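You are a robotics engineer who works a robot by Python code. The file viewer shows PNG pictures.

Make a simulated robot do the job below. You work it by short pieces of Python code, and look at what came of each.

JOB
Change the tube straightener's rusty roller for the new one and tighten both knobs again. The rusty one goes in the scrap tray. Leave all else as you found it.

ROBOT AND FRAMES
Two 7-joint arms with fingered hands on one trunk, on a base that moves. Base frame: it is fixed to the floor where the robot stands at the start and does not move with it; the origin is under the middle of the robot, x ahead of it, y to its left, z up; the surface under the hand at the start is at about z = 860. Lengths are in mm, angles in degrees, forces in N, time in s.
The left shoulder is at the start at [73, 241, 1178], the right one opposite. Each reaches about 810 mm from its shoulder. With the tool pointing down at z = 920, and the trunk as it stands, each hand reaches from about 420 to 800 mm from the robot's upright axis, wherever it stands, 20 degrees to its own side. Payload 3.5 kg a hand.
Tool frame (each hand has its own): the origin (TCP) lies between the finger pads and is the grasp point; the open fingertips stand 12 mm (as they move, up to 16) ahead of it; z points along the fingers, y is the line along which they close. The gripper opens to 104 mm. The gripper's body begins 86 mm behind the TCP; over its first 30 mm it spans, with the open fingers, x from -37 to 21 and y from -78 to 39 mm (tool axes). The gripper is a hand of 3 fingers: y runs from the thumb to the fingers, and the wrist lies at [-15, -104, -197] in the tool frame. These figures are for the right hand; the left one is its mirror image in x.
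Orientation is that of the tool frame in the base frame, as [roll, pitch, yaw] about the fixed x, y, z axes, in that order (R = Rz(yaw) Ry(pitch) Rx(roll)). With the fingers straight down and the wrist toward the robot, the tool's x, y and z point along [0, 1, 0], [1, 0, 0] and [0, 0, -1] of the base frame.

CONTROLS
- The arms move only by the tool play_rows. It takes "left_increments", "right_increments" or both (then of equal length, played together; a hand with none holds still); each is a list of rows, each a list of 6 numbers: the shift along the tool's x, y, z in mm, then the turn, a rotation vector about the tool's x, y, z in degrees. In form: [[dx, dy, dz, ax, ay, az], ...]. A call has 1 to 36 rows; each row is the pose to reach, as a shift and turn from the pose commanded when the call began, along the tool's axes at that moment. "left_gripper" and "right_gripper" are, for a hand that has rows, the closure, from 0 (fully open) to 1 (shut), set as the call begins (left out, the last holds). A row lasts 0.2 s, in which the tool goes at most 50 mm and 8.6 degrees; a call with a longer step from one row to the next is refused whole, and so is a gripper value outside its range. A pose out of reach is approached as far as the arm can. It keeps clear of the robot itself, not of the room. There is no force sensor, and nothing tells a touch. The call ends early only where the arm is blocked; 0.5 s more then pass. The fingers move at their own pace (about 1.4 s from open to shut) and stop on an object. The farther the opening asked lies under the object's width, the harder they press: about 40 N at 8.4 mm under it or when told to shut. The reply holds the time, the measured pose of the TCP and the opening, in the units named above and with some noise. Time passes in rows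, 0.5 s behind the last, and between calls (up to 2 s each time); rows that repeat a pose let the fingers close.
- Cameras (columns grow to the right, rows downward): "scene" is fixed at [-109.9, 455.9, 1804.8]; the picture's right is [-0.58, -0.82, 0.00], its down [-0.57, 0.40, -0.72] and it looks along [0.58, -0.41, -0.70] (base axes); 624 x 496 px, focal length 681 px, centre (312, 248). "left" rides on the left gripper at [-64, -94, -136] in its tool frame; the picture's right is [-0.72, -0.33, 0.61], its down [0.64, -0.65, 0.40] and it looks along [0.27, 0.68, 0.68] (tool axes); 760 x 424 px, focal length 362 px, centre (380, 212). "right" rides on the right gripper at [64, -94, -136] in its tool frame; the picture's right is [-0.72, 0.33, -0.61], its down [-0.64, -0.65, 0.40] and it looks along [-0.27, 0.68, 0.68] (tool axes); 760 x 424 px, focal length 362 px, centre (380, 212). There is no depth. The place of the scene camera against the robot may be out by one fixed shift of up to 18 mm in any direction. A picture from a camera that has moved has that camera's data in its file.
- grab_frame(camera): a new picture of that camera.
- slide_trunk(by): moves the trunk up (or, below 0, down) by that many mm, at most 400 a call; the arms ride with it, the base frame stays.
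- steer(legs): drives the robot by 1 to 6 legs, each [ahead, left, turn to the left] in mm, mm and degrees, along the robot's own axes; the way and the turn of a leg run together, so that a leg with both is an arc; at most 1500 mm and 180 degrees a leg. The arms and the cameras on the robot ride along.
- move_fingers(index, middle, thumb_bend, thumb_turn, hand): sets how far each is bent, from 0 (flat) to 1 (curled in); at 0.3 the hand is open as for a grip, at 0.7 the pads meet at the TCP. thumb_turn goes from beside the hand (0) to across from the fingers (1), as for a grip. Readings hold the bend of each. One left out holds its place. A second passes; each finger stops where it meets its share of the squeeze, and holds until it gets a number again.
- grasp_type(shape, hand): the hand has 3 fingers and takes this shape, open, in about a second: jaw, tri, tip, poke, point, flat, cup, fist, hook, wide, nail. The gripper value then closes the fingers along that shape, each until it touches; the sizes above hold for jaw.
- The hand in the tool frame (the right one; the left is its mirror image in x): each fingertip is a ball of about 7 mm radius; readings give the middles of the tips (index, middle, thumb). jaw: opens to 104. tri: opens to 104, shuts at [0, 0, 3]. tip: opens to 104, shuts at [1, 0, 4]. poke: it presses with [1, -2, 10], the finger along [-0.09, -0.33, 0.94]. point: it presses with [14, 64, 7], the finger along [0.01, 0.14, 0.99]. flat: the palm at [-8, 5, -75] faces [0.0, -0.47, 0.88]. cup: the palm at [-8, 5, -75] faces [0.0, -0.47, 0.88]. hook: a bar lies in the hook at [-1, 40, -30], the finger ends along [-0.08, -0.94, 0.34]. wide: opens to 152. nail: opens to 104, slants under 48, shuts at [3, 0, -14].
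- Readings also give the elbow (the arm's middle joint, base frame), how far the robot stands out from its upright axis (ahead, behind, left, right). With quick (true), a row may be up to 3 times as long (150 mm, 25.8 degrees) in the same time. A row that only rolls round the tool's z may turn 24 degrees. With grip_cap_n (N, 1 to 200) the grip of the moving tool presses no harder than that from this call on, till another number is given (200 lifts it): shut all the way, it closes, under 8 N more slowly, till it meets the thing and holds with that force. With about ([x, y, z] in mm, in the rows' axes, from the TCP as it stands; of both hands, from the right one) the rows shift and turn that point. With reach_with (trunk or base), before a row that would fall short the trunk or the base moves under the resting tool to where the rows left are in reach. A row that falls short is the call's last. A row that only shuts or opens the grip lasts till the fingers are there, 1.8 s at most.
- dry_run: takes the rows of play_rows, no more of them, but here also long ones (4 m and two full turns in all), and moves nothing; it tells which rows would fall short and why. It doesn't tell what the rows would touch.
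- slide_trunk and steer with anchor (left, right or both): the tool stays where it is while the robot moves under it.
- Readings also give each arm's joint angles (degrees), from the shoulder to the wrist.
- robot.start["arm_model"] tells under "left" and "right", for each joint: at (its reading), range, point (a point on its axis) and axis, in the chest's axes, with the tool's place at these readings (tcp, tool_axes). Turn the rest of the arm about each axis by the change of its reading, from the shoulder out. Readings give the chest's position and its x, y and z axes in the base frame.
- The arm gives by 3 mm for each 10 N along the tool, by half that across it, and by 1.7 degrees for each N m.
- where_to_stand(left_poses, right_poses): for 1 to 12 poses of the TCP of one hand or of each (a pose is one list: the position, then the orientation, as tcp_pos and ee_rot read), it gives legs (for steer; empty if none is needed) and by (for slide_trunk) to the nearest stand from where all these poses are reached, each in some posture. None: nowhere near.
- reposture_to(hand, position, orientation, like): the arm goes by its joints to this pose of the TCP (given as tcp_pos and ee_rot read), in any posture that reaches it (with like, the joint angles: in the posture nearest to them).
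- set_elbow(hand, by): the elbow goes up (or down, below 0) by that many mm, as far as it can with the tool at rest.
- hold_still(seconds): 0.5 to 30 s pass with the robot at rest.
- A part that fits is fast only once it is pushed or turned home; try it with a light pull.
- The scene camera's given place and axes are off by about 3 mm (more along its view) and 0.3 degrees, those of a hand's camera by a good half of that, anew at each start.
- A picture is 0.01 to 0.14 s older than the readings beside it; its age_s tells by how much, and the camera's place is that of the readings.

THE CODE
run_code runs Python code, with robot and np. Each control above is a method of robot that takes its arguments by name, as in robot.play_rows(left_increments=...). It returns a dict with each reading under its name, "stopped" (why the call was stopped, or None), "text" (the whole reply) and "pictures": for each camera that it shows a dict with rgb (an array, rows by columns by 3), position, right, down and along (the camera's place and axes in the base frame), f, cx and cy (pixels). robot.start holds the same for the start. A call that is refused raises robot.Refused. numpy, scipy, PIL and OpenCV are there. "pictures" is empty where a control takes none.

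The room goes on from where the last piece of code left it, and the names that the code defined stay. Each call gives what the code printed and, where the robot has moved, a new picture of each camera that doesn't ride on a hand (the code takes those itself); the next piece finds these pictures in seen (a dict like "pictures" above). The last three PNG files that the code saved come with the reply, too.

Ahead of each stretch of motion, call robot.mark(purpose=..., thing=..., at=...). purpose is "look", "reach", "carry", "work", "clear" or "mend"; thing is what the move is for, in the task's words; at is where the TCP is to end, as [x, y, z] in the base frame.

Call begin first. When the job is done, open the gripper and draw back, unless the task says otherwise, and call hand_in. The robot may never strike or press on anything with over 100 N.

Request:
begin()

```text
The code runs in /workdir/runs/start0.
t: 0.0
left_tcp_pos: [459.4, 193.5, 1082.9]
left_ee_rot: [180.0, 0.0, 89.9]
left_grip_width: 103.8
left_shape: jaw
left_bend: [0.3, 0.3, 0.3, 0.97]
left_fingertips: [[-6.4, 58.5, 2.5], [11.4, 59.2, 3.6], [0.6, -59.1, 3.0]]
left_joint angles: [76.7, 41.2, -40.8, 129.2, 57.7, -115.2, 61.8]
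left_elbow: [303.0, 427.4, 1108.5]
right_tcp_pos: [449.5, -148.2, 1091.8]
right_ee_rot: [-180.0, 0.0, 89.9]
right_grip_width: 103.2
right_shape: jaw
right_bend: [0.3, 0.3, 0.3, 0.97]
right_fingertips: [[5.7, 58.1, 3.1], [-11.4, 59.2, 4.3], [-0.2, -59.2, 1.9]]
right_joint angles: [86.8, 36.4, -51.6, 128.8, 61.4, -115.2, 72.6]
right_elbow: [328.3, -402.9, 1144.6]
trunk travel left (down, up): [-275.0, 479.0]
robot x, y, heading: [-2.4, 3.2, -0.2]
stands out: [536.0, 240.0, 500.0, 475.0]
chest position: [53.5, 0.2, 1181.3]
chest axes: [[0.989, 0.0, -0.1482], [0.0, 1.0, 0.0], [0.1482, 0.0, 0.989]]
at 0 s; pictures: scene
```

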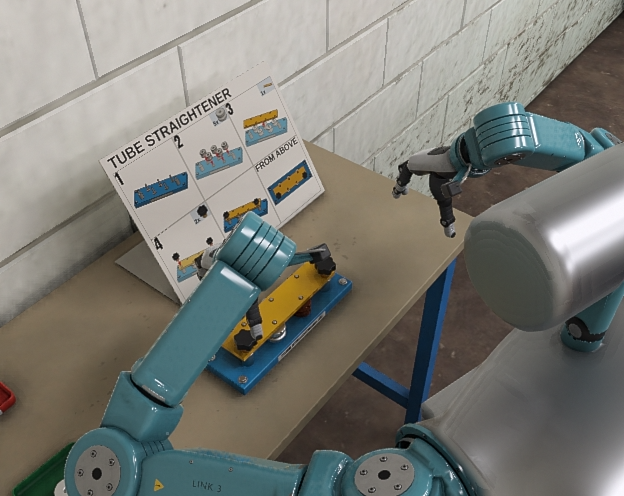

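```python
from PIL import Image
import cv2, json
def save(p,name,s=1):
    im=Image.fromarray(np.asarray(p['rgb']).astype(np.uint8))
    if s!=1: im=im.resize((int(im.width*s),int(im.height*s)),Image.LANCZOS)
    im.save(name)
P={}
for c in ['scene','left','right']:
    r=robot.grab_frame(camera=c)
    p=r['pictures'][c]; P[c]=p
    save(p,c+'.png',2)
    print(c,{k:v for k,v in p.items() if k!='rgb'})
print(robot.start.keys())
print(robot.start['arm_model'])
```

```text
scene {'position': array([-109.9,  455.9, 1804.8]), 'right': array([-0.5792, -0.8152,  0.    ]), 'down': array([-0.5698,  0.4049, -0.7151]), 'along': array([ 0.5829, -0.4142, -0.699 ]), 'f': 681.4, 'cx': 312.0, 'cy': 248.0, 'age_s': 0.086}
left {'position': array([ 365.7,  130. , 1216.6]), 'right': array([-0.3253, -0.72  , -0.613 ]), 'down': array([-0.6537,  0.6396, -0.4043]), 'along': array([ 0.6832,  0.2693, -0.6787]), 'f': 361.8, 'cx': 380.0, 'cy': 212.0, 'age_s': 0.042}
right {'position': array([ 352.2,  -84.8, 1227.3]), 'right': array([ 0.3278, -0.7184,  0.6135]), 'down': array([-0.6526, -0.6419, -0.4028]), 'along': array([ 0.6832, -0.2683, -0.6791]), 'f': 361.8, 'cx': 380.0, 'cy': 212.0, 'age_s': 0.052}
dict_keys(['stopped', 'text', 't', 'left_tcp_pos', 'left_ee_rot', 'left_grip_width', 'left_shape', 'left_bend', 'left_fingertips', 'left_joint angles', 'left_elbow', 'right_tcp_pos', 'right_ee_rot', 'right_grip_width', 'right_shape', 'right_bend', 'right_fingertips', 'right_joint angles', 'right_elbow', 'trunk travel left (down, up)', 'robot x, y, heading', 'stands out', 'chest position', 'chest axes', 'pictures', 'arm_model'])
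{'left': {'at': [76.68, 41.2, -40.8, 129.21, 57.66, -115.17, 61.75], 'range': [[-66.0, 170.0], [-23.0, 147.0], [-147.0, 147.0], [2.0, 144.0], [-164.0, 164.0], [-115.0, 115.0], [-172.0, 172.0]], 'point': [[20.0, 173.5, 0.0], [20.0, 240.5, 0.0], [86.3, 300.1, -15.7], [257.9, 425.0, -34.0], [284.7, 359.7, 27.5], [284.0, 208.8, 141.8], [323.3, 208.8, 103.2]], 'axis': [[0.0, -1.0, 0.0], [0.2304, 0.0, 0.9731], [-0.7322, -0.6586, 0.1734], [0.3347, -0.5697, -0.7507], [0.0033, 0.7973, -0.6036], [-0.6171, -0.4733, -0.6286], [-0.7136, 0.0, 0.7006]], 'slides': [False, False, False, False, False, False, False], 'tcp': [416.6, 193.7, -37.8], 'tool_axes': [[0.0, 1.0, 0.0], [0.9889, 0.0, 0.1483], [0.1483, 0.0, -0.9889]]}, 'right': {'at': [86.78, 36.45, -51.64, 128.84, 61.37, -115.16, 72.63], 'range': [[-66.0, 170.0], [-23.0, 147.0], [-147.0, 147.0], [2.0, 144.0], [-164.0, 164.0], [-115.0, 115.0], [-172.0, 172.0]], 'point': [[20.0, -173.5, 0.0], [20.0, -240.5, 0.0], [92.7, -294.3, -4.1], [276.6, -401.6, 3.4], [293.4, -326.5, 56.8], [271.8, -163.0, 149.7], [311.0, -163.0, 111.1]], 'axis': [[0.0, -1.0, 0.0], [-0.0561, 0.0, -0.9984], [0.8031, -0.5941, -0.0451], [-0.3241, -0.4992, 0.8036], [-0.1143, 0.8639, 0.4905], [0.669, -0.2981, 0.6809], [0.7133, 0.0001, -0.7008]], 'slides': [False, False, False, False, False, False, False], 'tcp': [404.2, -147.9, -30.0], 'tool_axes': [[-0.0005, 1.0, -0.0003], [0.989, 0.0005, 0.1479], [0.1479, -0.0003, -0.989]]}}
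at 0 s; pictures: scene.png, left.png, right.png
```

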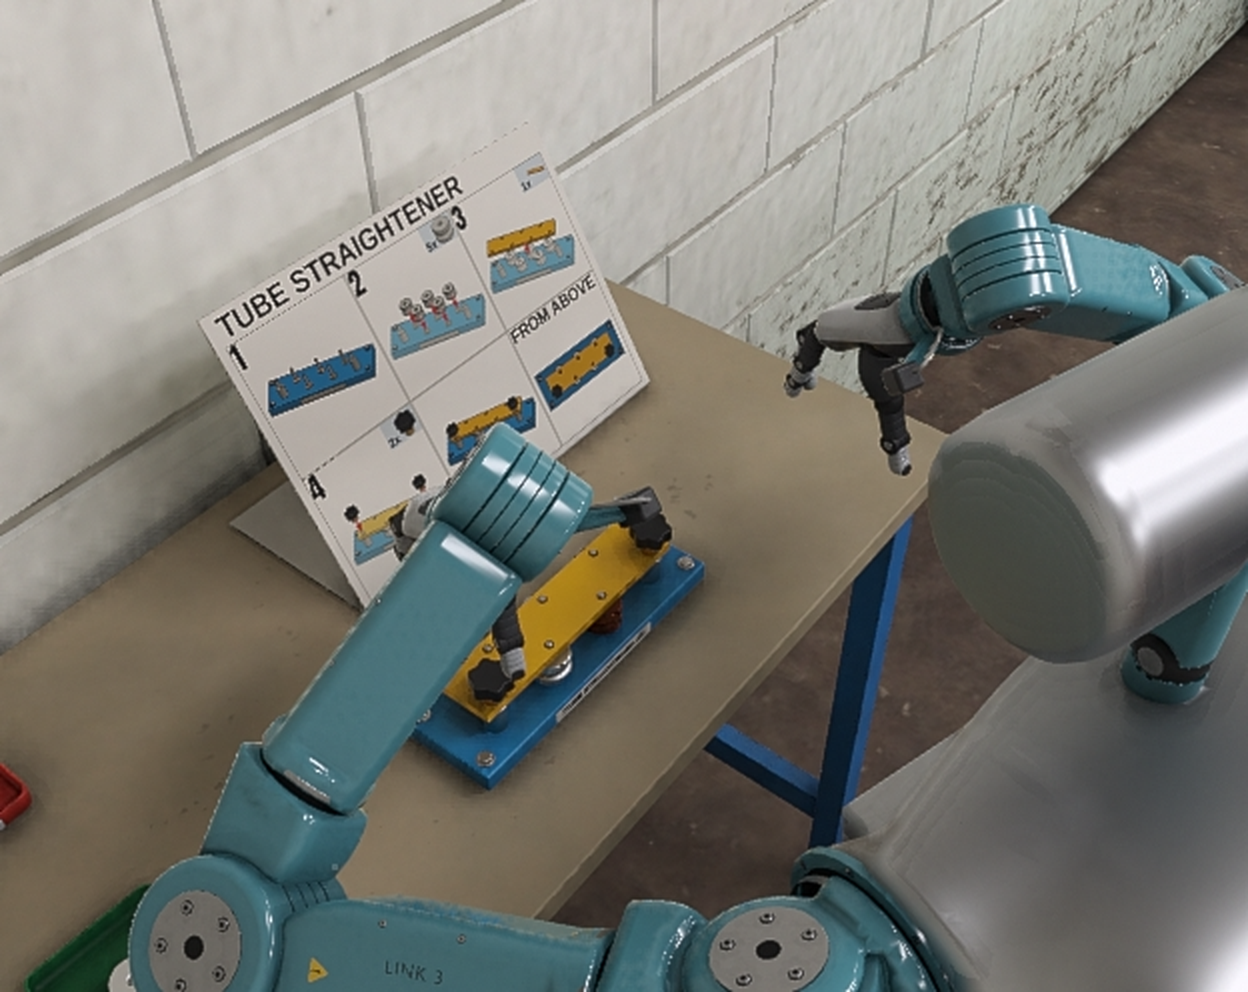

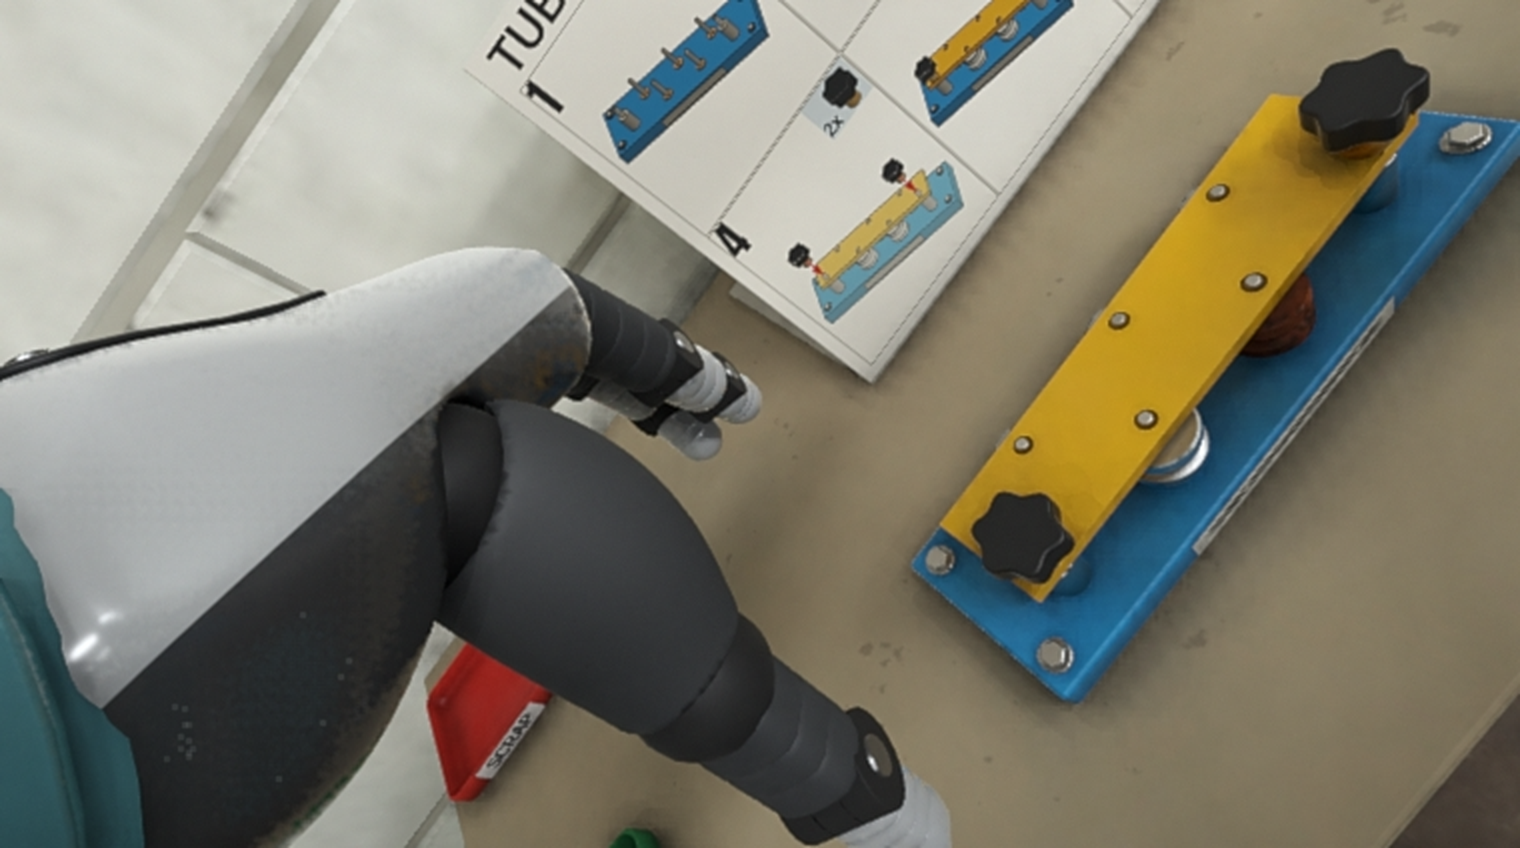

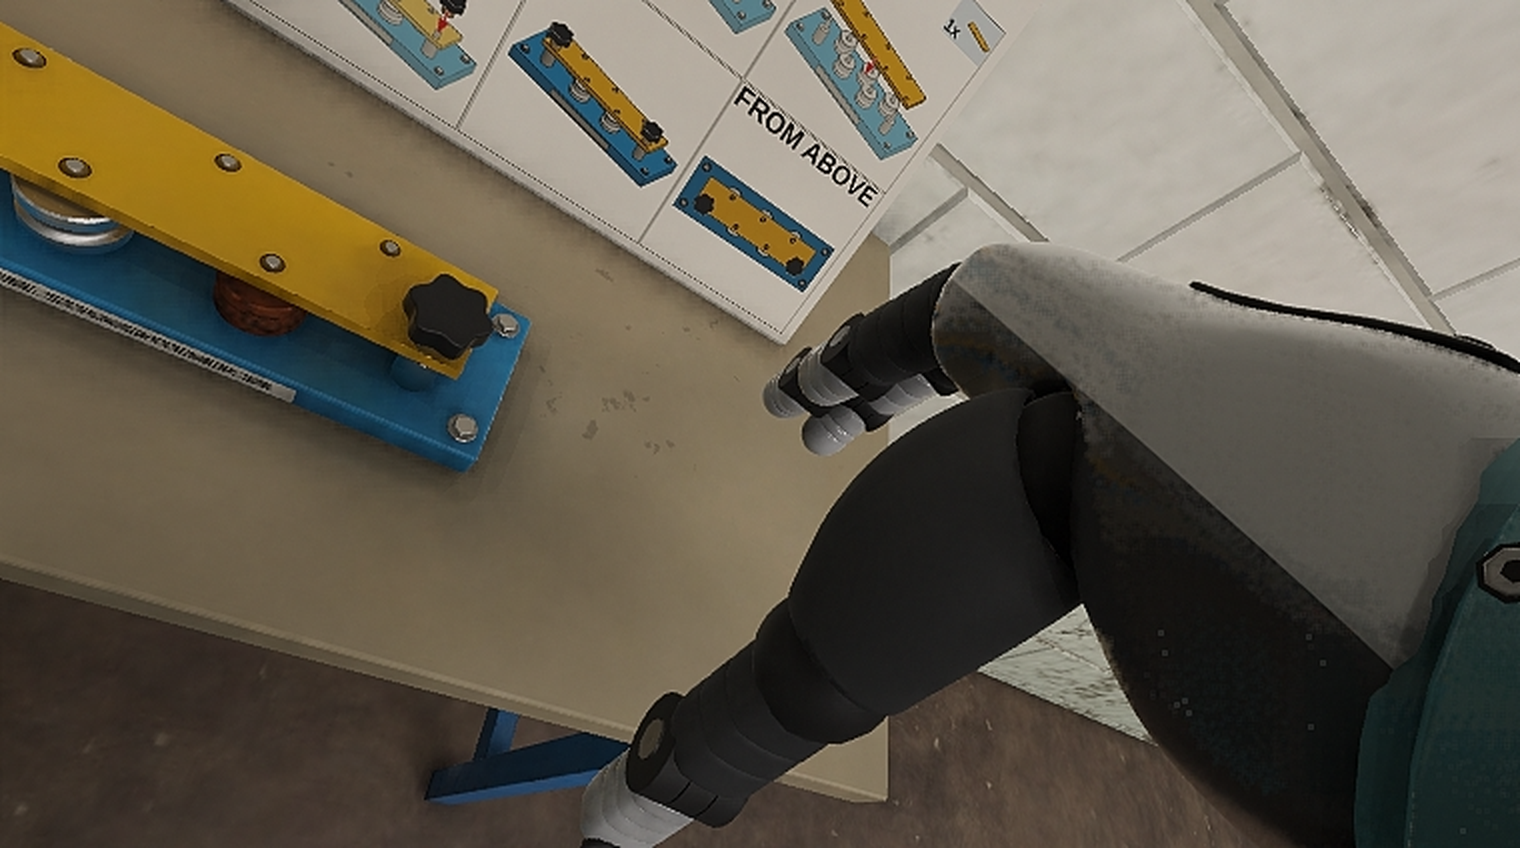

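```python
from scipy.spatial.transform import Rotation as Rot
def crop(p,box,name,s=6,grid=10):
    x0,y0,x1,y1=box
    im=Image.fromarray(np.asarray(p['rgb']).astype(np.uint8)).crop(box).resize(((x1-x0)*s,(y1-y0)*s),Image.BICUBIC)
    a=np.array(im)
    if grid:
        for x in range((x0//grid+1)*grid,x1,grid):
            X=int((x-x0)*s); cv2.line(a,(X,0),(X,8),(255,0,255),1)
            if x%(2*grid)==0: cv2.putText(a,str(x),(X-12,22),cv2.FONT_HERSHEY_SIMPLEX,0.4,(255,0,255),1)
        for y in range((y0//grid+1)*grid,y1,grid):
            Y=int((y-y0)*s); cv2.line(a,(0,Y),(8,Y),(255,0,255),1)
            if y%(2*grid)==0: cv2.putText(a,str(y),(10,Y+4),cv2.FONT_HERSHEY_SIMPLEX,0.4,(255,0,255),1)
    Image.fromarray(a).save(name)
def ray(p,uv):
    d=np.array(p['along'])+np.array(p['right'])*(uv[0]-p['cx'])/p['f']+np.array(p['down'])*(uv[1]-p['cy'])/p['f']
    return np.array(p['position'],float),d/np.linalg.norm(d)
def proj(p,X):
    d=np.asarray(X,float)-p['position']
    z=d@p['along']
    return np.stack([p['cx']+p['f']*(d@p['right'])/z,p['cy']+p['f']*(d@p['down'])/z],-1)
def onz(p,uv,z):
    o,d=ray(p,uv); return o+d*(z-o[2])/d[2]
def tri(obs):
    A=np.zeros((3,3));b=np.zeros(3)
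    for p,uv in obs:
        o,d=ray(p,uv); M=np.eye(3)-np.outer(d,d); A+=M;b+=M@o
    X=np.linalg.solve(A,b)
    return X,[np.round(proj(p,X)-uv,1) for p,uv in obs]
np.set_printoptions(precision=1,suppress=True)
crop(P['scene'],(90,50,340,300),'a.png',5)
crop(P['left'],(440,10,760,360),'b.png',4)
crop(P['right'],(0,0,290,250),'c.png',5)
```

```text
at 0 s; pictures: a.png, b.png, c.png
```

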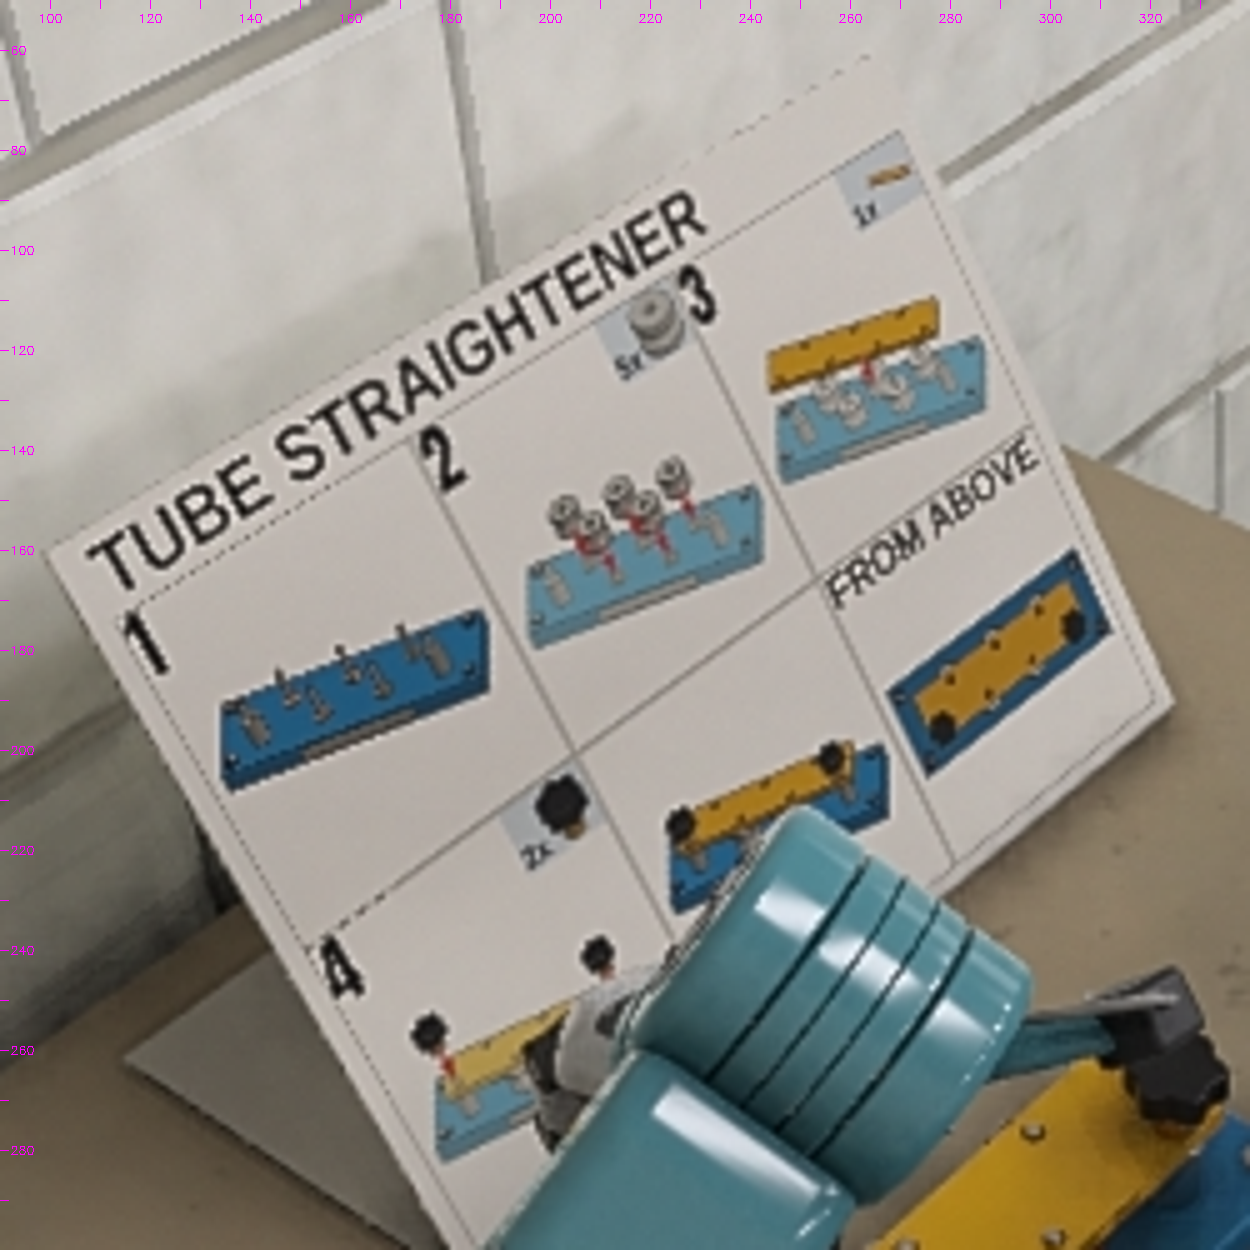

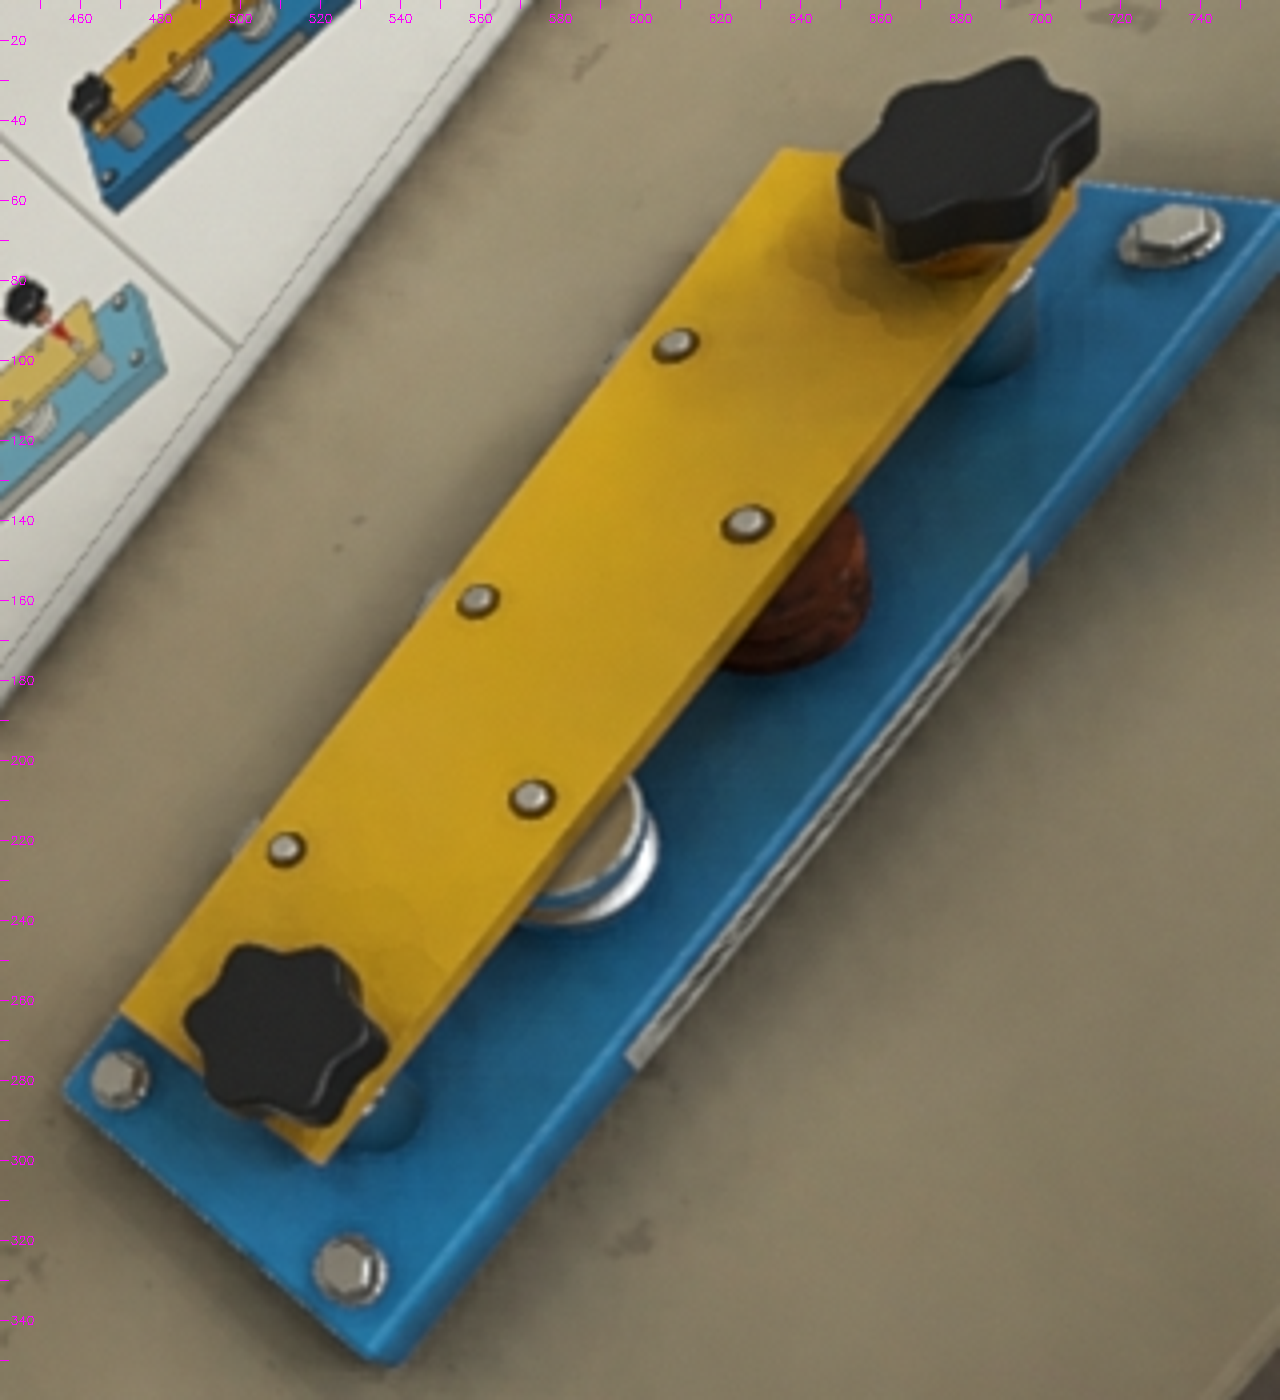

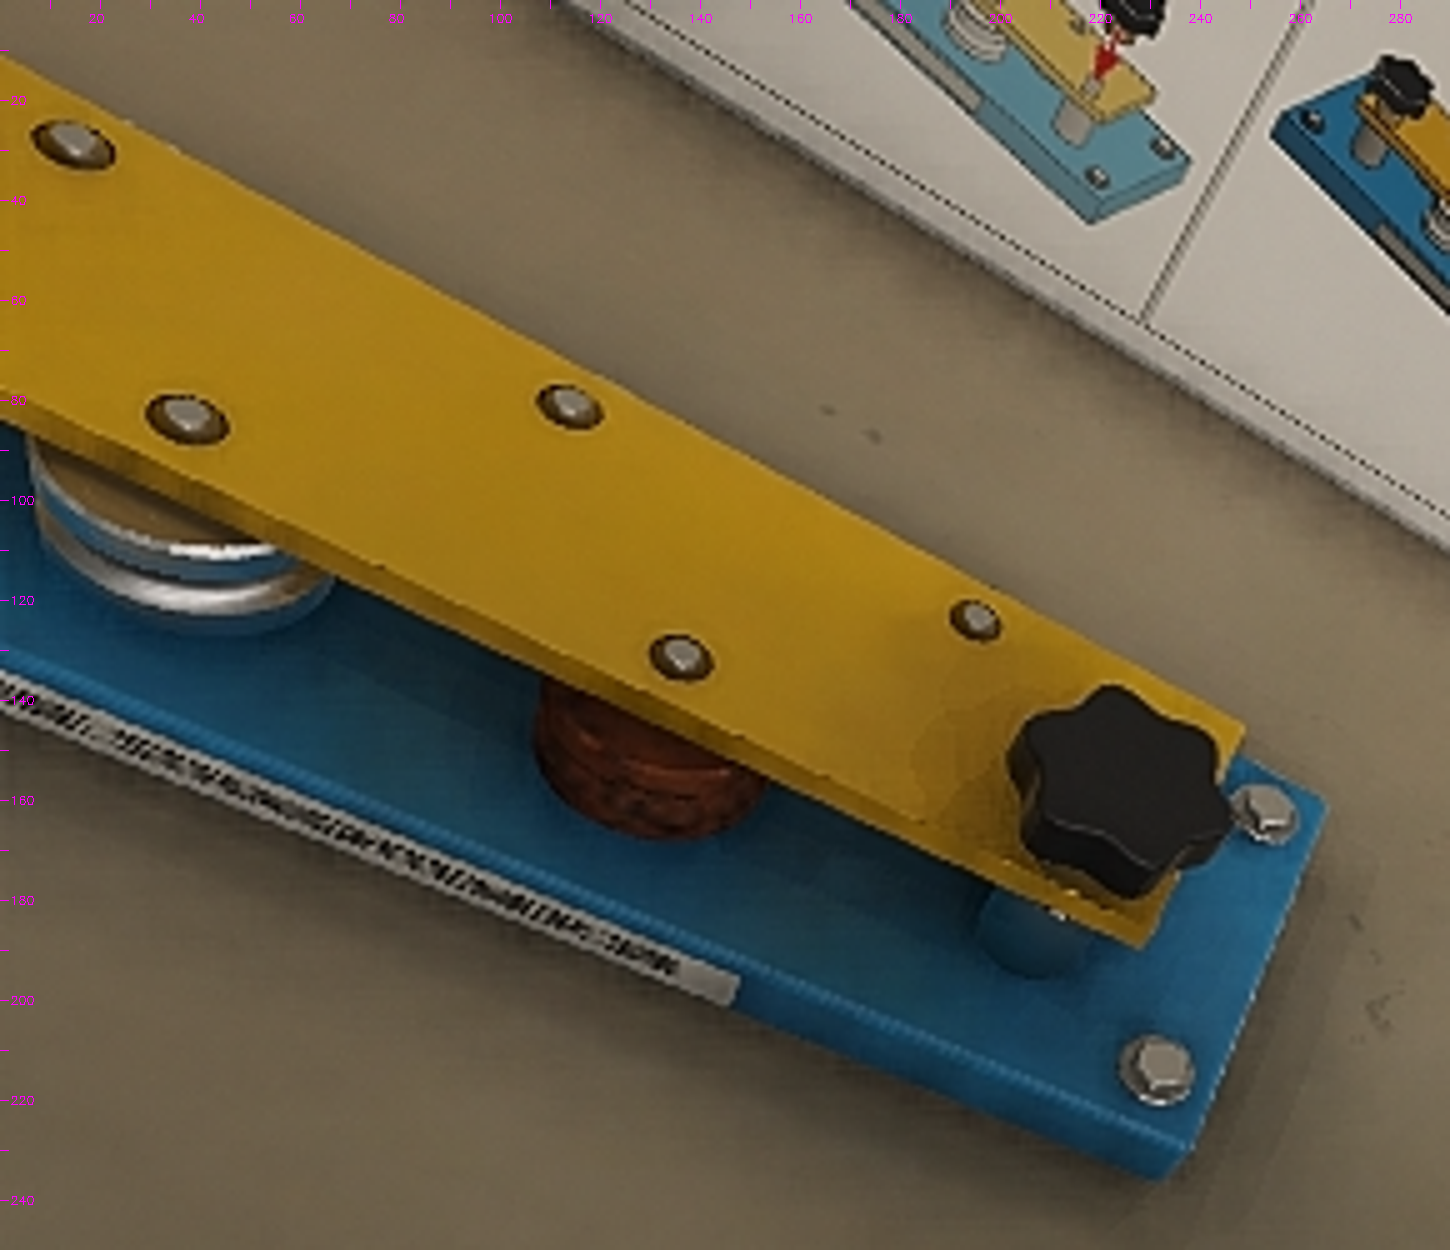

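```python
crop(P['scene'],(195,235,365,405),'a.png',8)
L=lambda x,y:np.array([440+x/4,10+y/4]); Rr=lambda x,y:np.array([x/5,y/5])
pts={
'pinB3':(L(676,343),Rr(975,618)),
'pinF2':(L(747,521),Rr(681,655)),
'pinB2':(L(478,599),Rr(570,404)),
'pinF1':(L(531,797),Rr(187,415)),
'pinB1':(L(285,848),Rr(73,140)),
'holeB3':(L(675,346),Rr(975,621)),
'holeF2':(L(747,524),Rr(681,658)),
'holeB2':(L(478,602),Rr(570,407)),
'holeF1':(L(532,799),Rr(187,419)),
'holeB1':(L(286,850),Rr(73,145)),
'knobR':(L(968,140),Rr(1122,775)),
'boltRF':(L(1173,226),Rr(1162,1066)),
'plateRB':(L(783,148),Rr(1246,727)),
'plateRF':(L(1076,193),Rr(1150,925)),
}
for k,(a,b) in pts.items():
    X,e=tri([(P['left'],a),(P['right'],b)]); print(k,X,e, proj(P['scene'],X))
```

```text
pinB3 [586.6   4.2 916.1] [array([-0.3, -0.3]), array([-0.3,  0.2])] [292.3 279.3]
pinF2 [540.8  26.8 915.9] [array([-0.3, -0.3]), array([-0.3,  0.2])] [296.3 300.7]
pinB2 [566.9  71.2 915.5] [array([-0.3, -0.3]), array([-0.3,  0.2])] [266.6 302.8]
pinF1 [520.9  94.2 915.4] [array([-0.4, -0.4]), array([-0.5,  0.2])] [269.9 325.8]
pinB1 [546.8 138.5 915.4] [array([-0.3, -0.3]), array([-0.4,  0.2])] [239.1 328. ]
holeB3 [587.3   4.2 914.6] [array([-0.3, -0.3]), array([-0.2,  0.2])] [292.1 279.6]
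holeF2 [541.1  26.9 914.7] [array([-0.3, -0.3]), array([-0.3,  0.2])] [296.2 301.1]
holeB2 [567.2  71.4 914.1] [array([-0.3, -0.4]), array([-0.4,  0.2])] [266.4 303.3]
holeF1 [520.9  94.2 914.4] [array([-0.3, -0.4]), array([-0.5,  0.2])] [269.9 326.2]
holeB1 [546.9 138.7 914.2] [array([-0.3, -0.3]), array([-0.4,  0.1])] [239.  328.4]
knobR [558.6 -39.4 945.5] [array([-0.2, -0.2]), array([-0.1,  0.1])] [321.4 266.8]
boltRF [553.8 -76.4 883.8] [array([-0.3, -0.3]), array([-0.2,  0.2])] [339.  283.4]
plateRB [611.1 -43.3 914.2] [array([-0.3, -0.3]), array([-0.2,  0.2])] [306.2 261. ]
plateRF [557.2 -57.9 913.4] [array([-1.6, -1.6]), array([-1.3,  1.2])] [330.  275.4]
at 0 s; pictures: a.png
```

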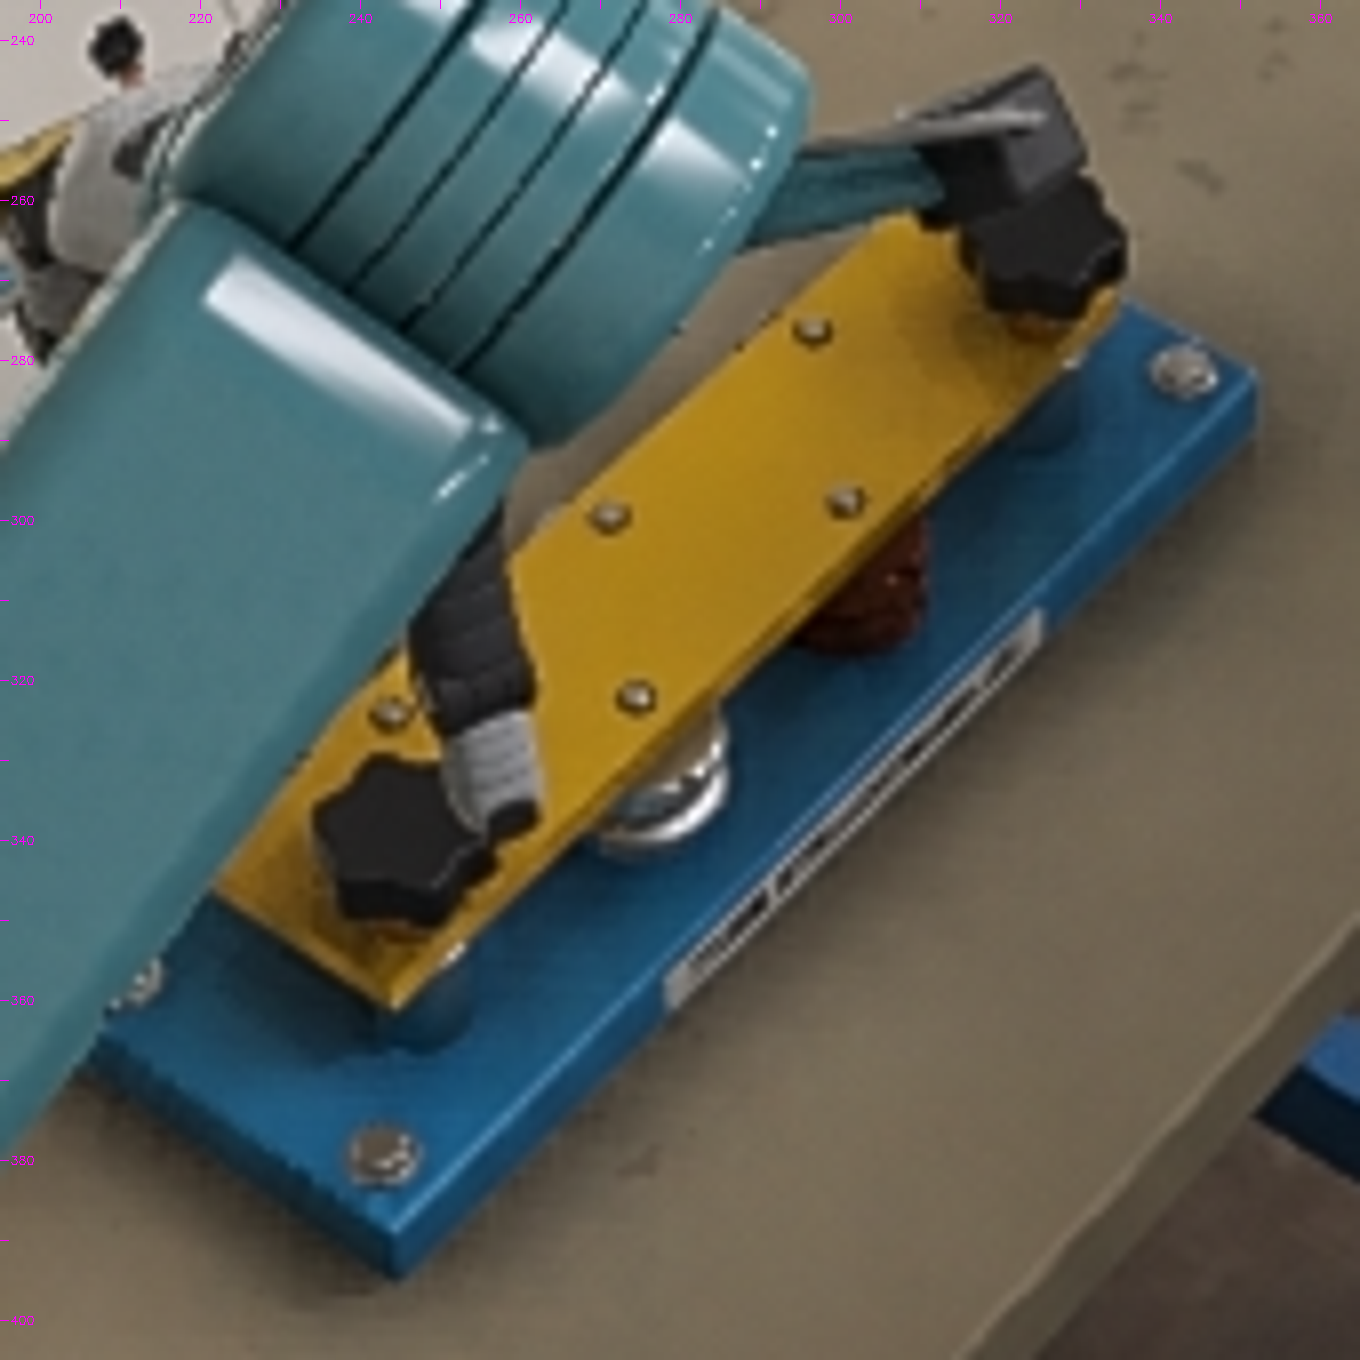

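```python
S=lambda x,y:np.array([195+x/8,235+y/8])
sc={'pinB3':S(813,328),'pinF2':S(846,499),'pinB2':S(609,514),'pinF1':S(636,695),'pinB1':S(391,713),'boltRF':S(1184,366)}
XX={k:tri([(P['left'],a),(P['right'],b)])[0] for k,(a,b) in pts.items()}
from scipy.optimize import least_squares
def f(d):
    p=dict(P['scene']);p['position']=P['scene']['position']+d
    return np.concatenate([proj(p,XX[k])-sc[k] for k in sc]+[d*0.03])
s=least_squares(f,np.zeros(3));print(s.x,s.fun)
SOFF=s.x
def fix(p):
    p=dict(p);p['position']=p['position']+SOFF;return p
PS=fix(P['scene'])
print('knobL',tri([(P['left'],L(282,1026)),(PS,S(393,820))]))
print('boltLF',tri([(P['left'],L(346,1268)),(PS,S(380,1152))]))
for n,uv in [('LB',L(119,1010)),('LF',L(315,1158))]: print('plate',n,onz(P['left'],uv,914))
for uv in [L(248,944),L(328,948),L(372,1035),L(313,1106),L(225,1103),L(184,1020)]: print('lobeL',onz(P['left'],uv,945))
for uv in [Rr(1113,686),Rr(1207,716),Rr(1226,812),Rr(1130,862),Rr(1030,822),Rr(1025,728)]: print('lobeR',onz(P['right'],uv,945))
print('base corners',onz(P['left'],L(62,1090),878),onz(P['left'],L(378,1350),878),onz(P['right'],Rr(1328,803),878),onz(P['right'],Rr(1190,1148),878))
print('table', [onz(PS,np.array(u)/2,860) for u in [(540,915),(925,490),(950,435),(612,282),(0,650),(270,462)]])
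print('card', [onz(PS,np.array(u)/2,860) for u in [(650,382),(362,610),(230,525)]], tri([(P['left'],(466/2,72/2)),(PS,(99,160))]))
print('red',[onz(P['left'],np.array(u)/2,880) for u in [(455,798),(428,700),(550,700)]],[onz(PS,np.array(u)/2,880) for u in [(30,797),(0,765),(0,825)]])
print('green',[onz(P['left'],np.array(u)/2,880) for u in [(635,832)]],[onz(PS,np.array(u)/2,880) for u in [(25,980),(145,888),(120,975)]])
crop(P['scene'],(0,360,140,496),'a.png',8)
crop(P['left'],(190,300,380,424),'b.png',7)
crop(P['left'],(280,0,560,180),'c.png',5)
```

```text
[-2.7 11.1  0.9] [-0.1  0.1 -0.  -0.1  0.   0.1  0.1  0.3  0.1  0.1 -0.1 -0.5 -0.1  0.3
  0. ]
knobL (array([502. , 161.4, 940.9]), [array([-2.6, -1.3]), array([1.1, 0.8])])
boltLF (array([474.7, 187.5, 882.5]), [array([-0.3, -0.1]), array([0.2, 0.1])])
plate LB [540.1 191.4 914. ]
plate LF [485.5 174.2 914. ]
lobeL [516.3 155.5 945. ]
lobeL [505.2 143.8 945. ]
lobeL [485.9 147.7 945. ]
lobeL [481.4 164.3 945. ]
lobeL [492.  177.7 945. ]
lobeL [511.4 175.  945. ]
lobeR [573.2 -26.9 945. ]
lobeR [582.  -41.3 945. ]
lobeR [567.6 -55.9 945. ]
lobeR [546.  -50.9 945. ]
lobeR [539.6 -35.3 945. ]
lobeR [553.9 -23.1 945. ]
base corners [552.3 223.2 878. ] [458.6 192.4 878. ] [640.  -63.4 878. ] [546.6 -91.3 878. ]
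table [array([343.7, 220.6, 860. ]), array([ 509.1, -343. ,  860. ]), array([ 553.6, -422.4,  860. ]), array([ 979.4, -291.5,  860. ]), array([837.8, 472.9, 860. ]), array([925.3, 171.9, 860. ])]
card [array([ 804. , -218.9,  860. ]), array([693.2, 188.4, 860. ]), array([864.9, 242.1, 860. ])] (array([ 827.5,  230.7, 1123. ]), [array([-0.3, -1.9]), array([-0.5,  1.1])])
red [array([623.8, 613.2, 880. ]), array([721.5, 644.7, 880. ]), array([637.2, 501.1, 880. ])] [array([653.8, 500. , 880. ]), array([697.9, 510. , 880. ]), array([642. , 527.4, 880. ])]
green [array([521.6, 447.1, 880. ])] [array([504.3, 552.4, 880. ]), array([524.4, 455.6, 880. ]), array([468.7, 495.9, 880. ])]
at 0 s; pictures: a.png, b.png, c.png
```

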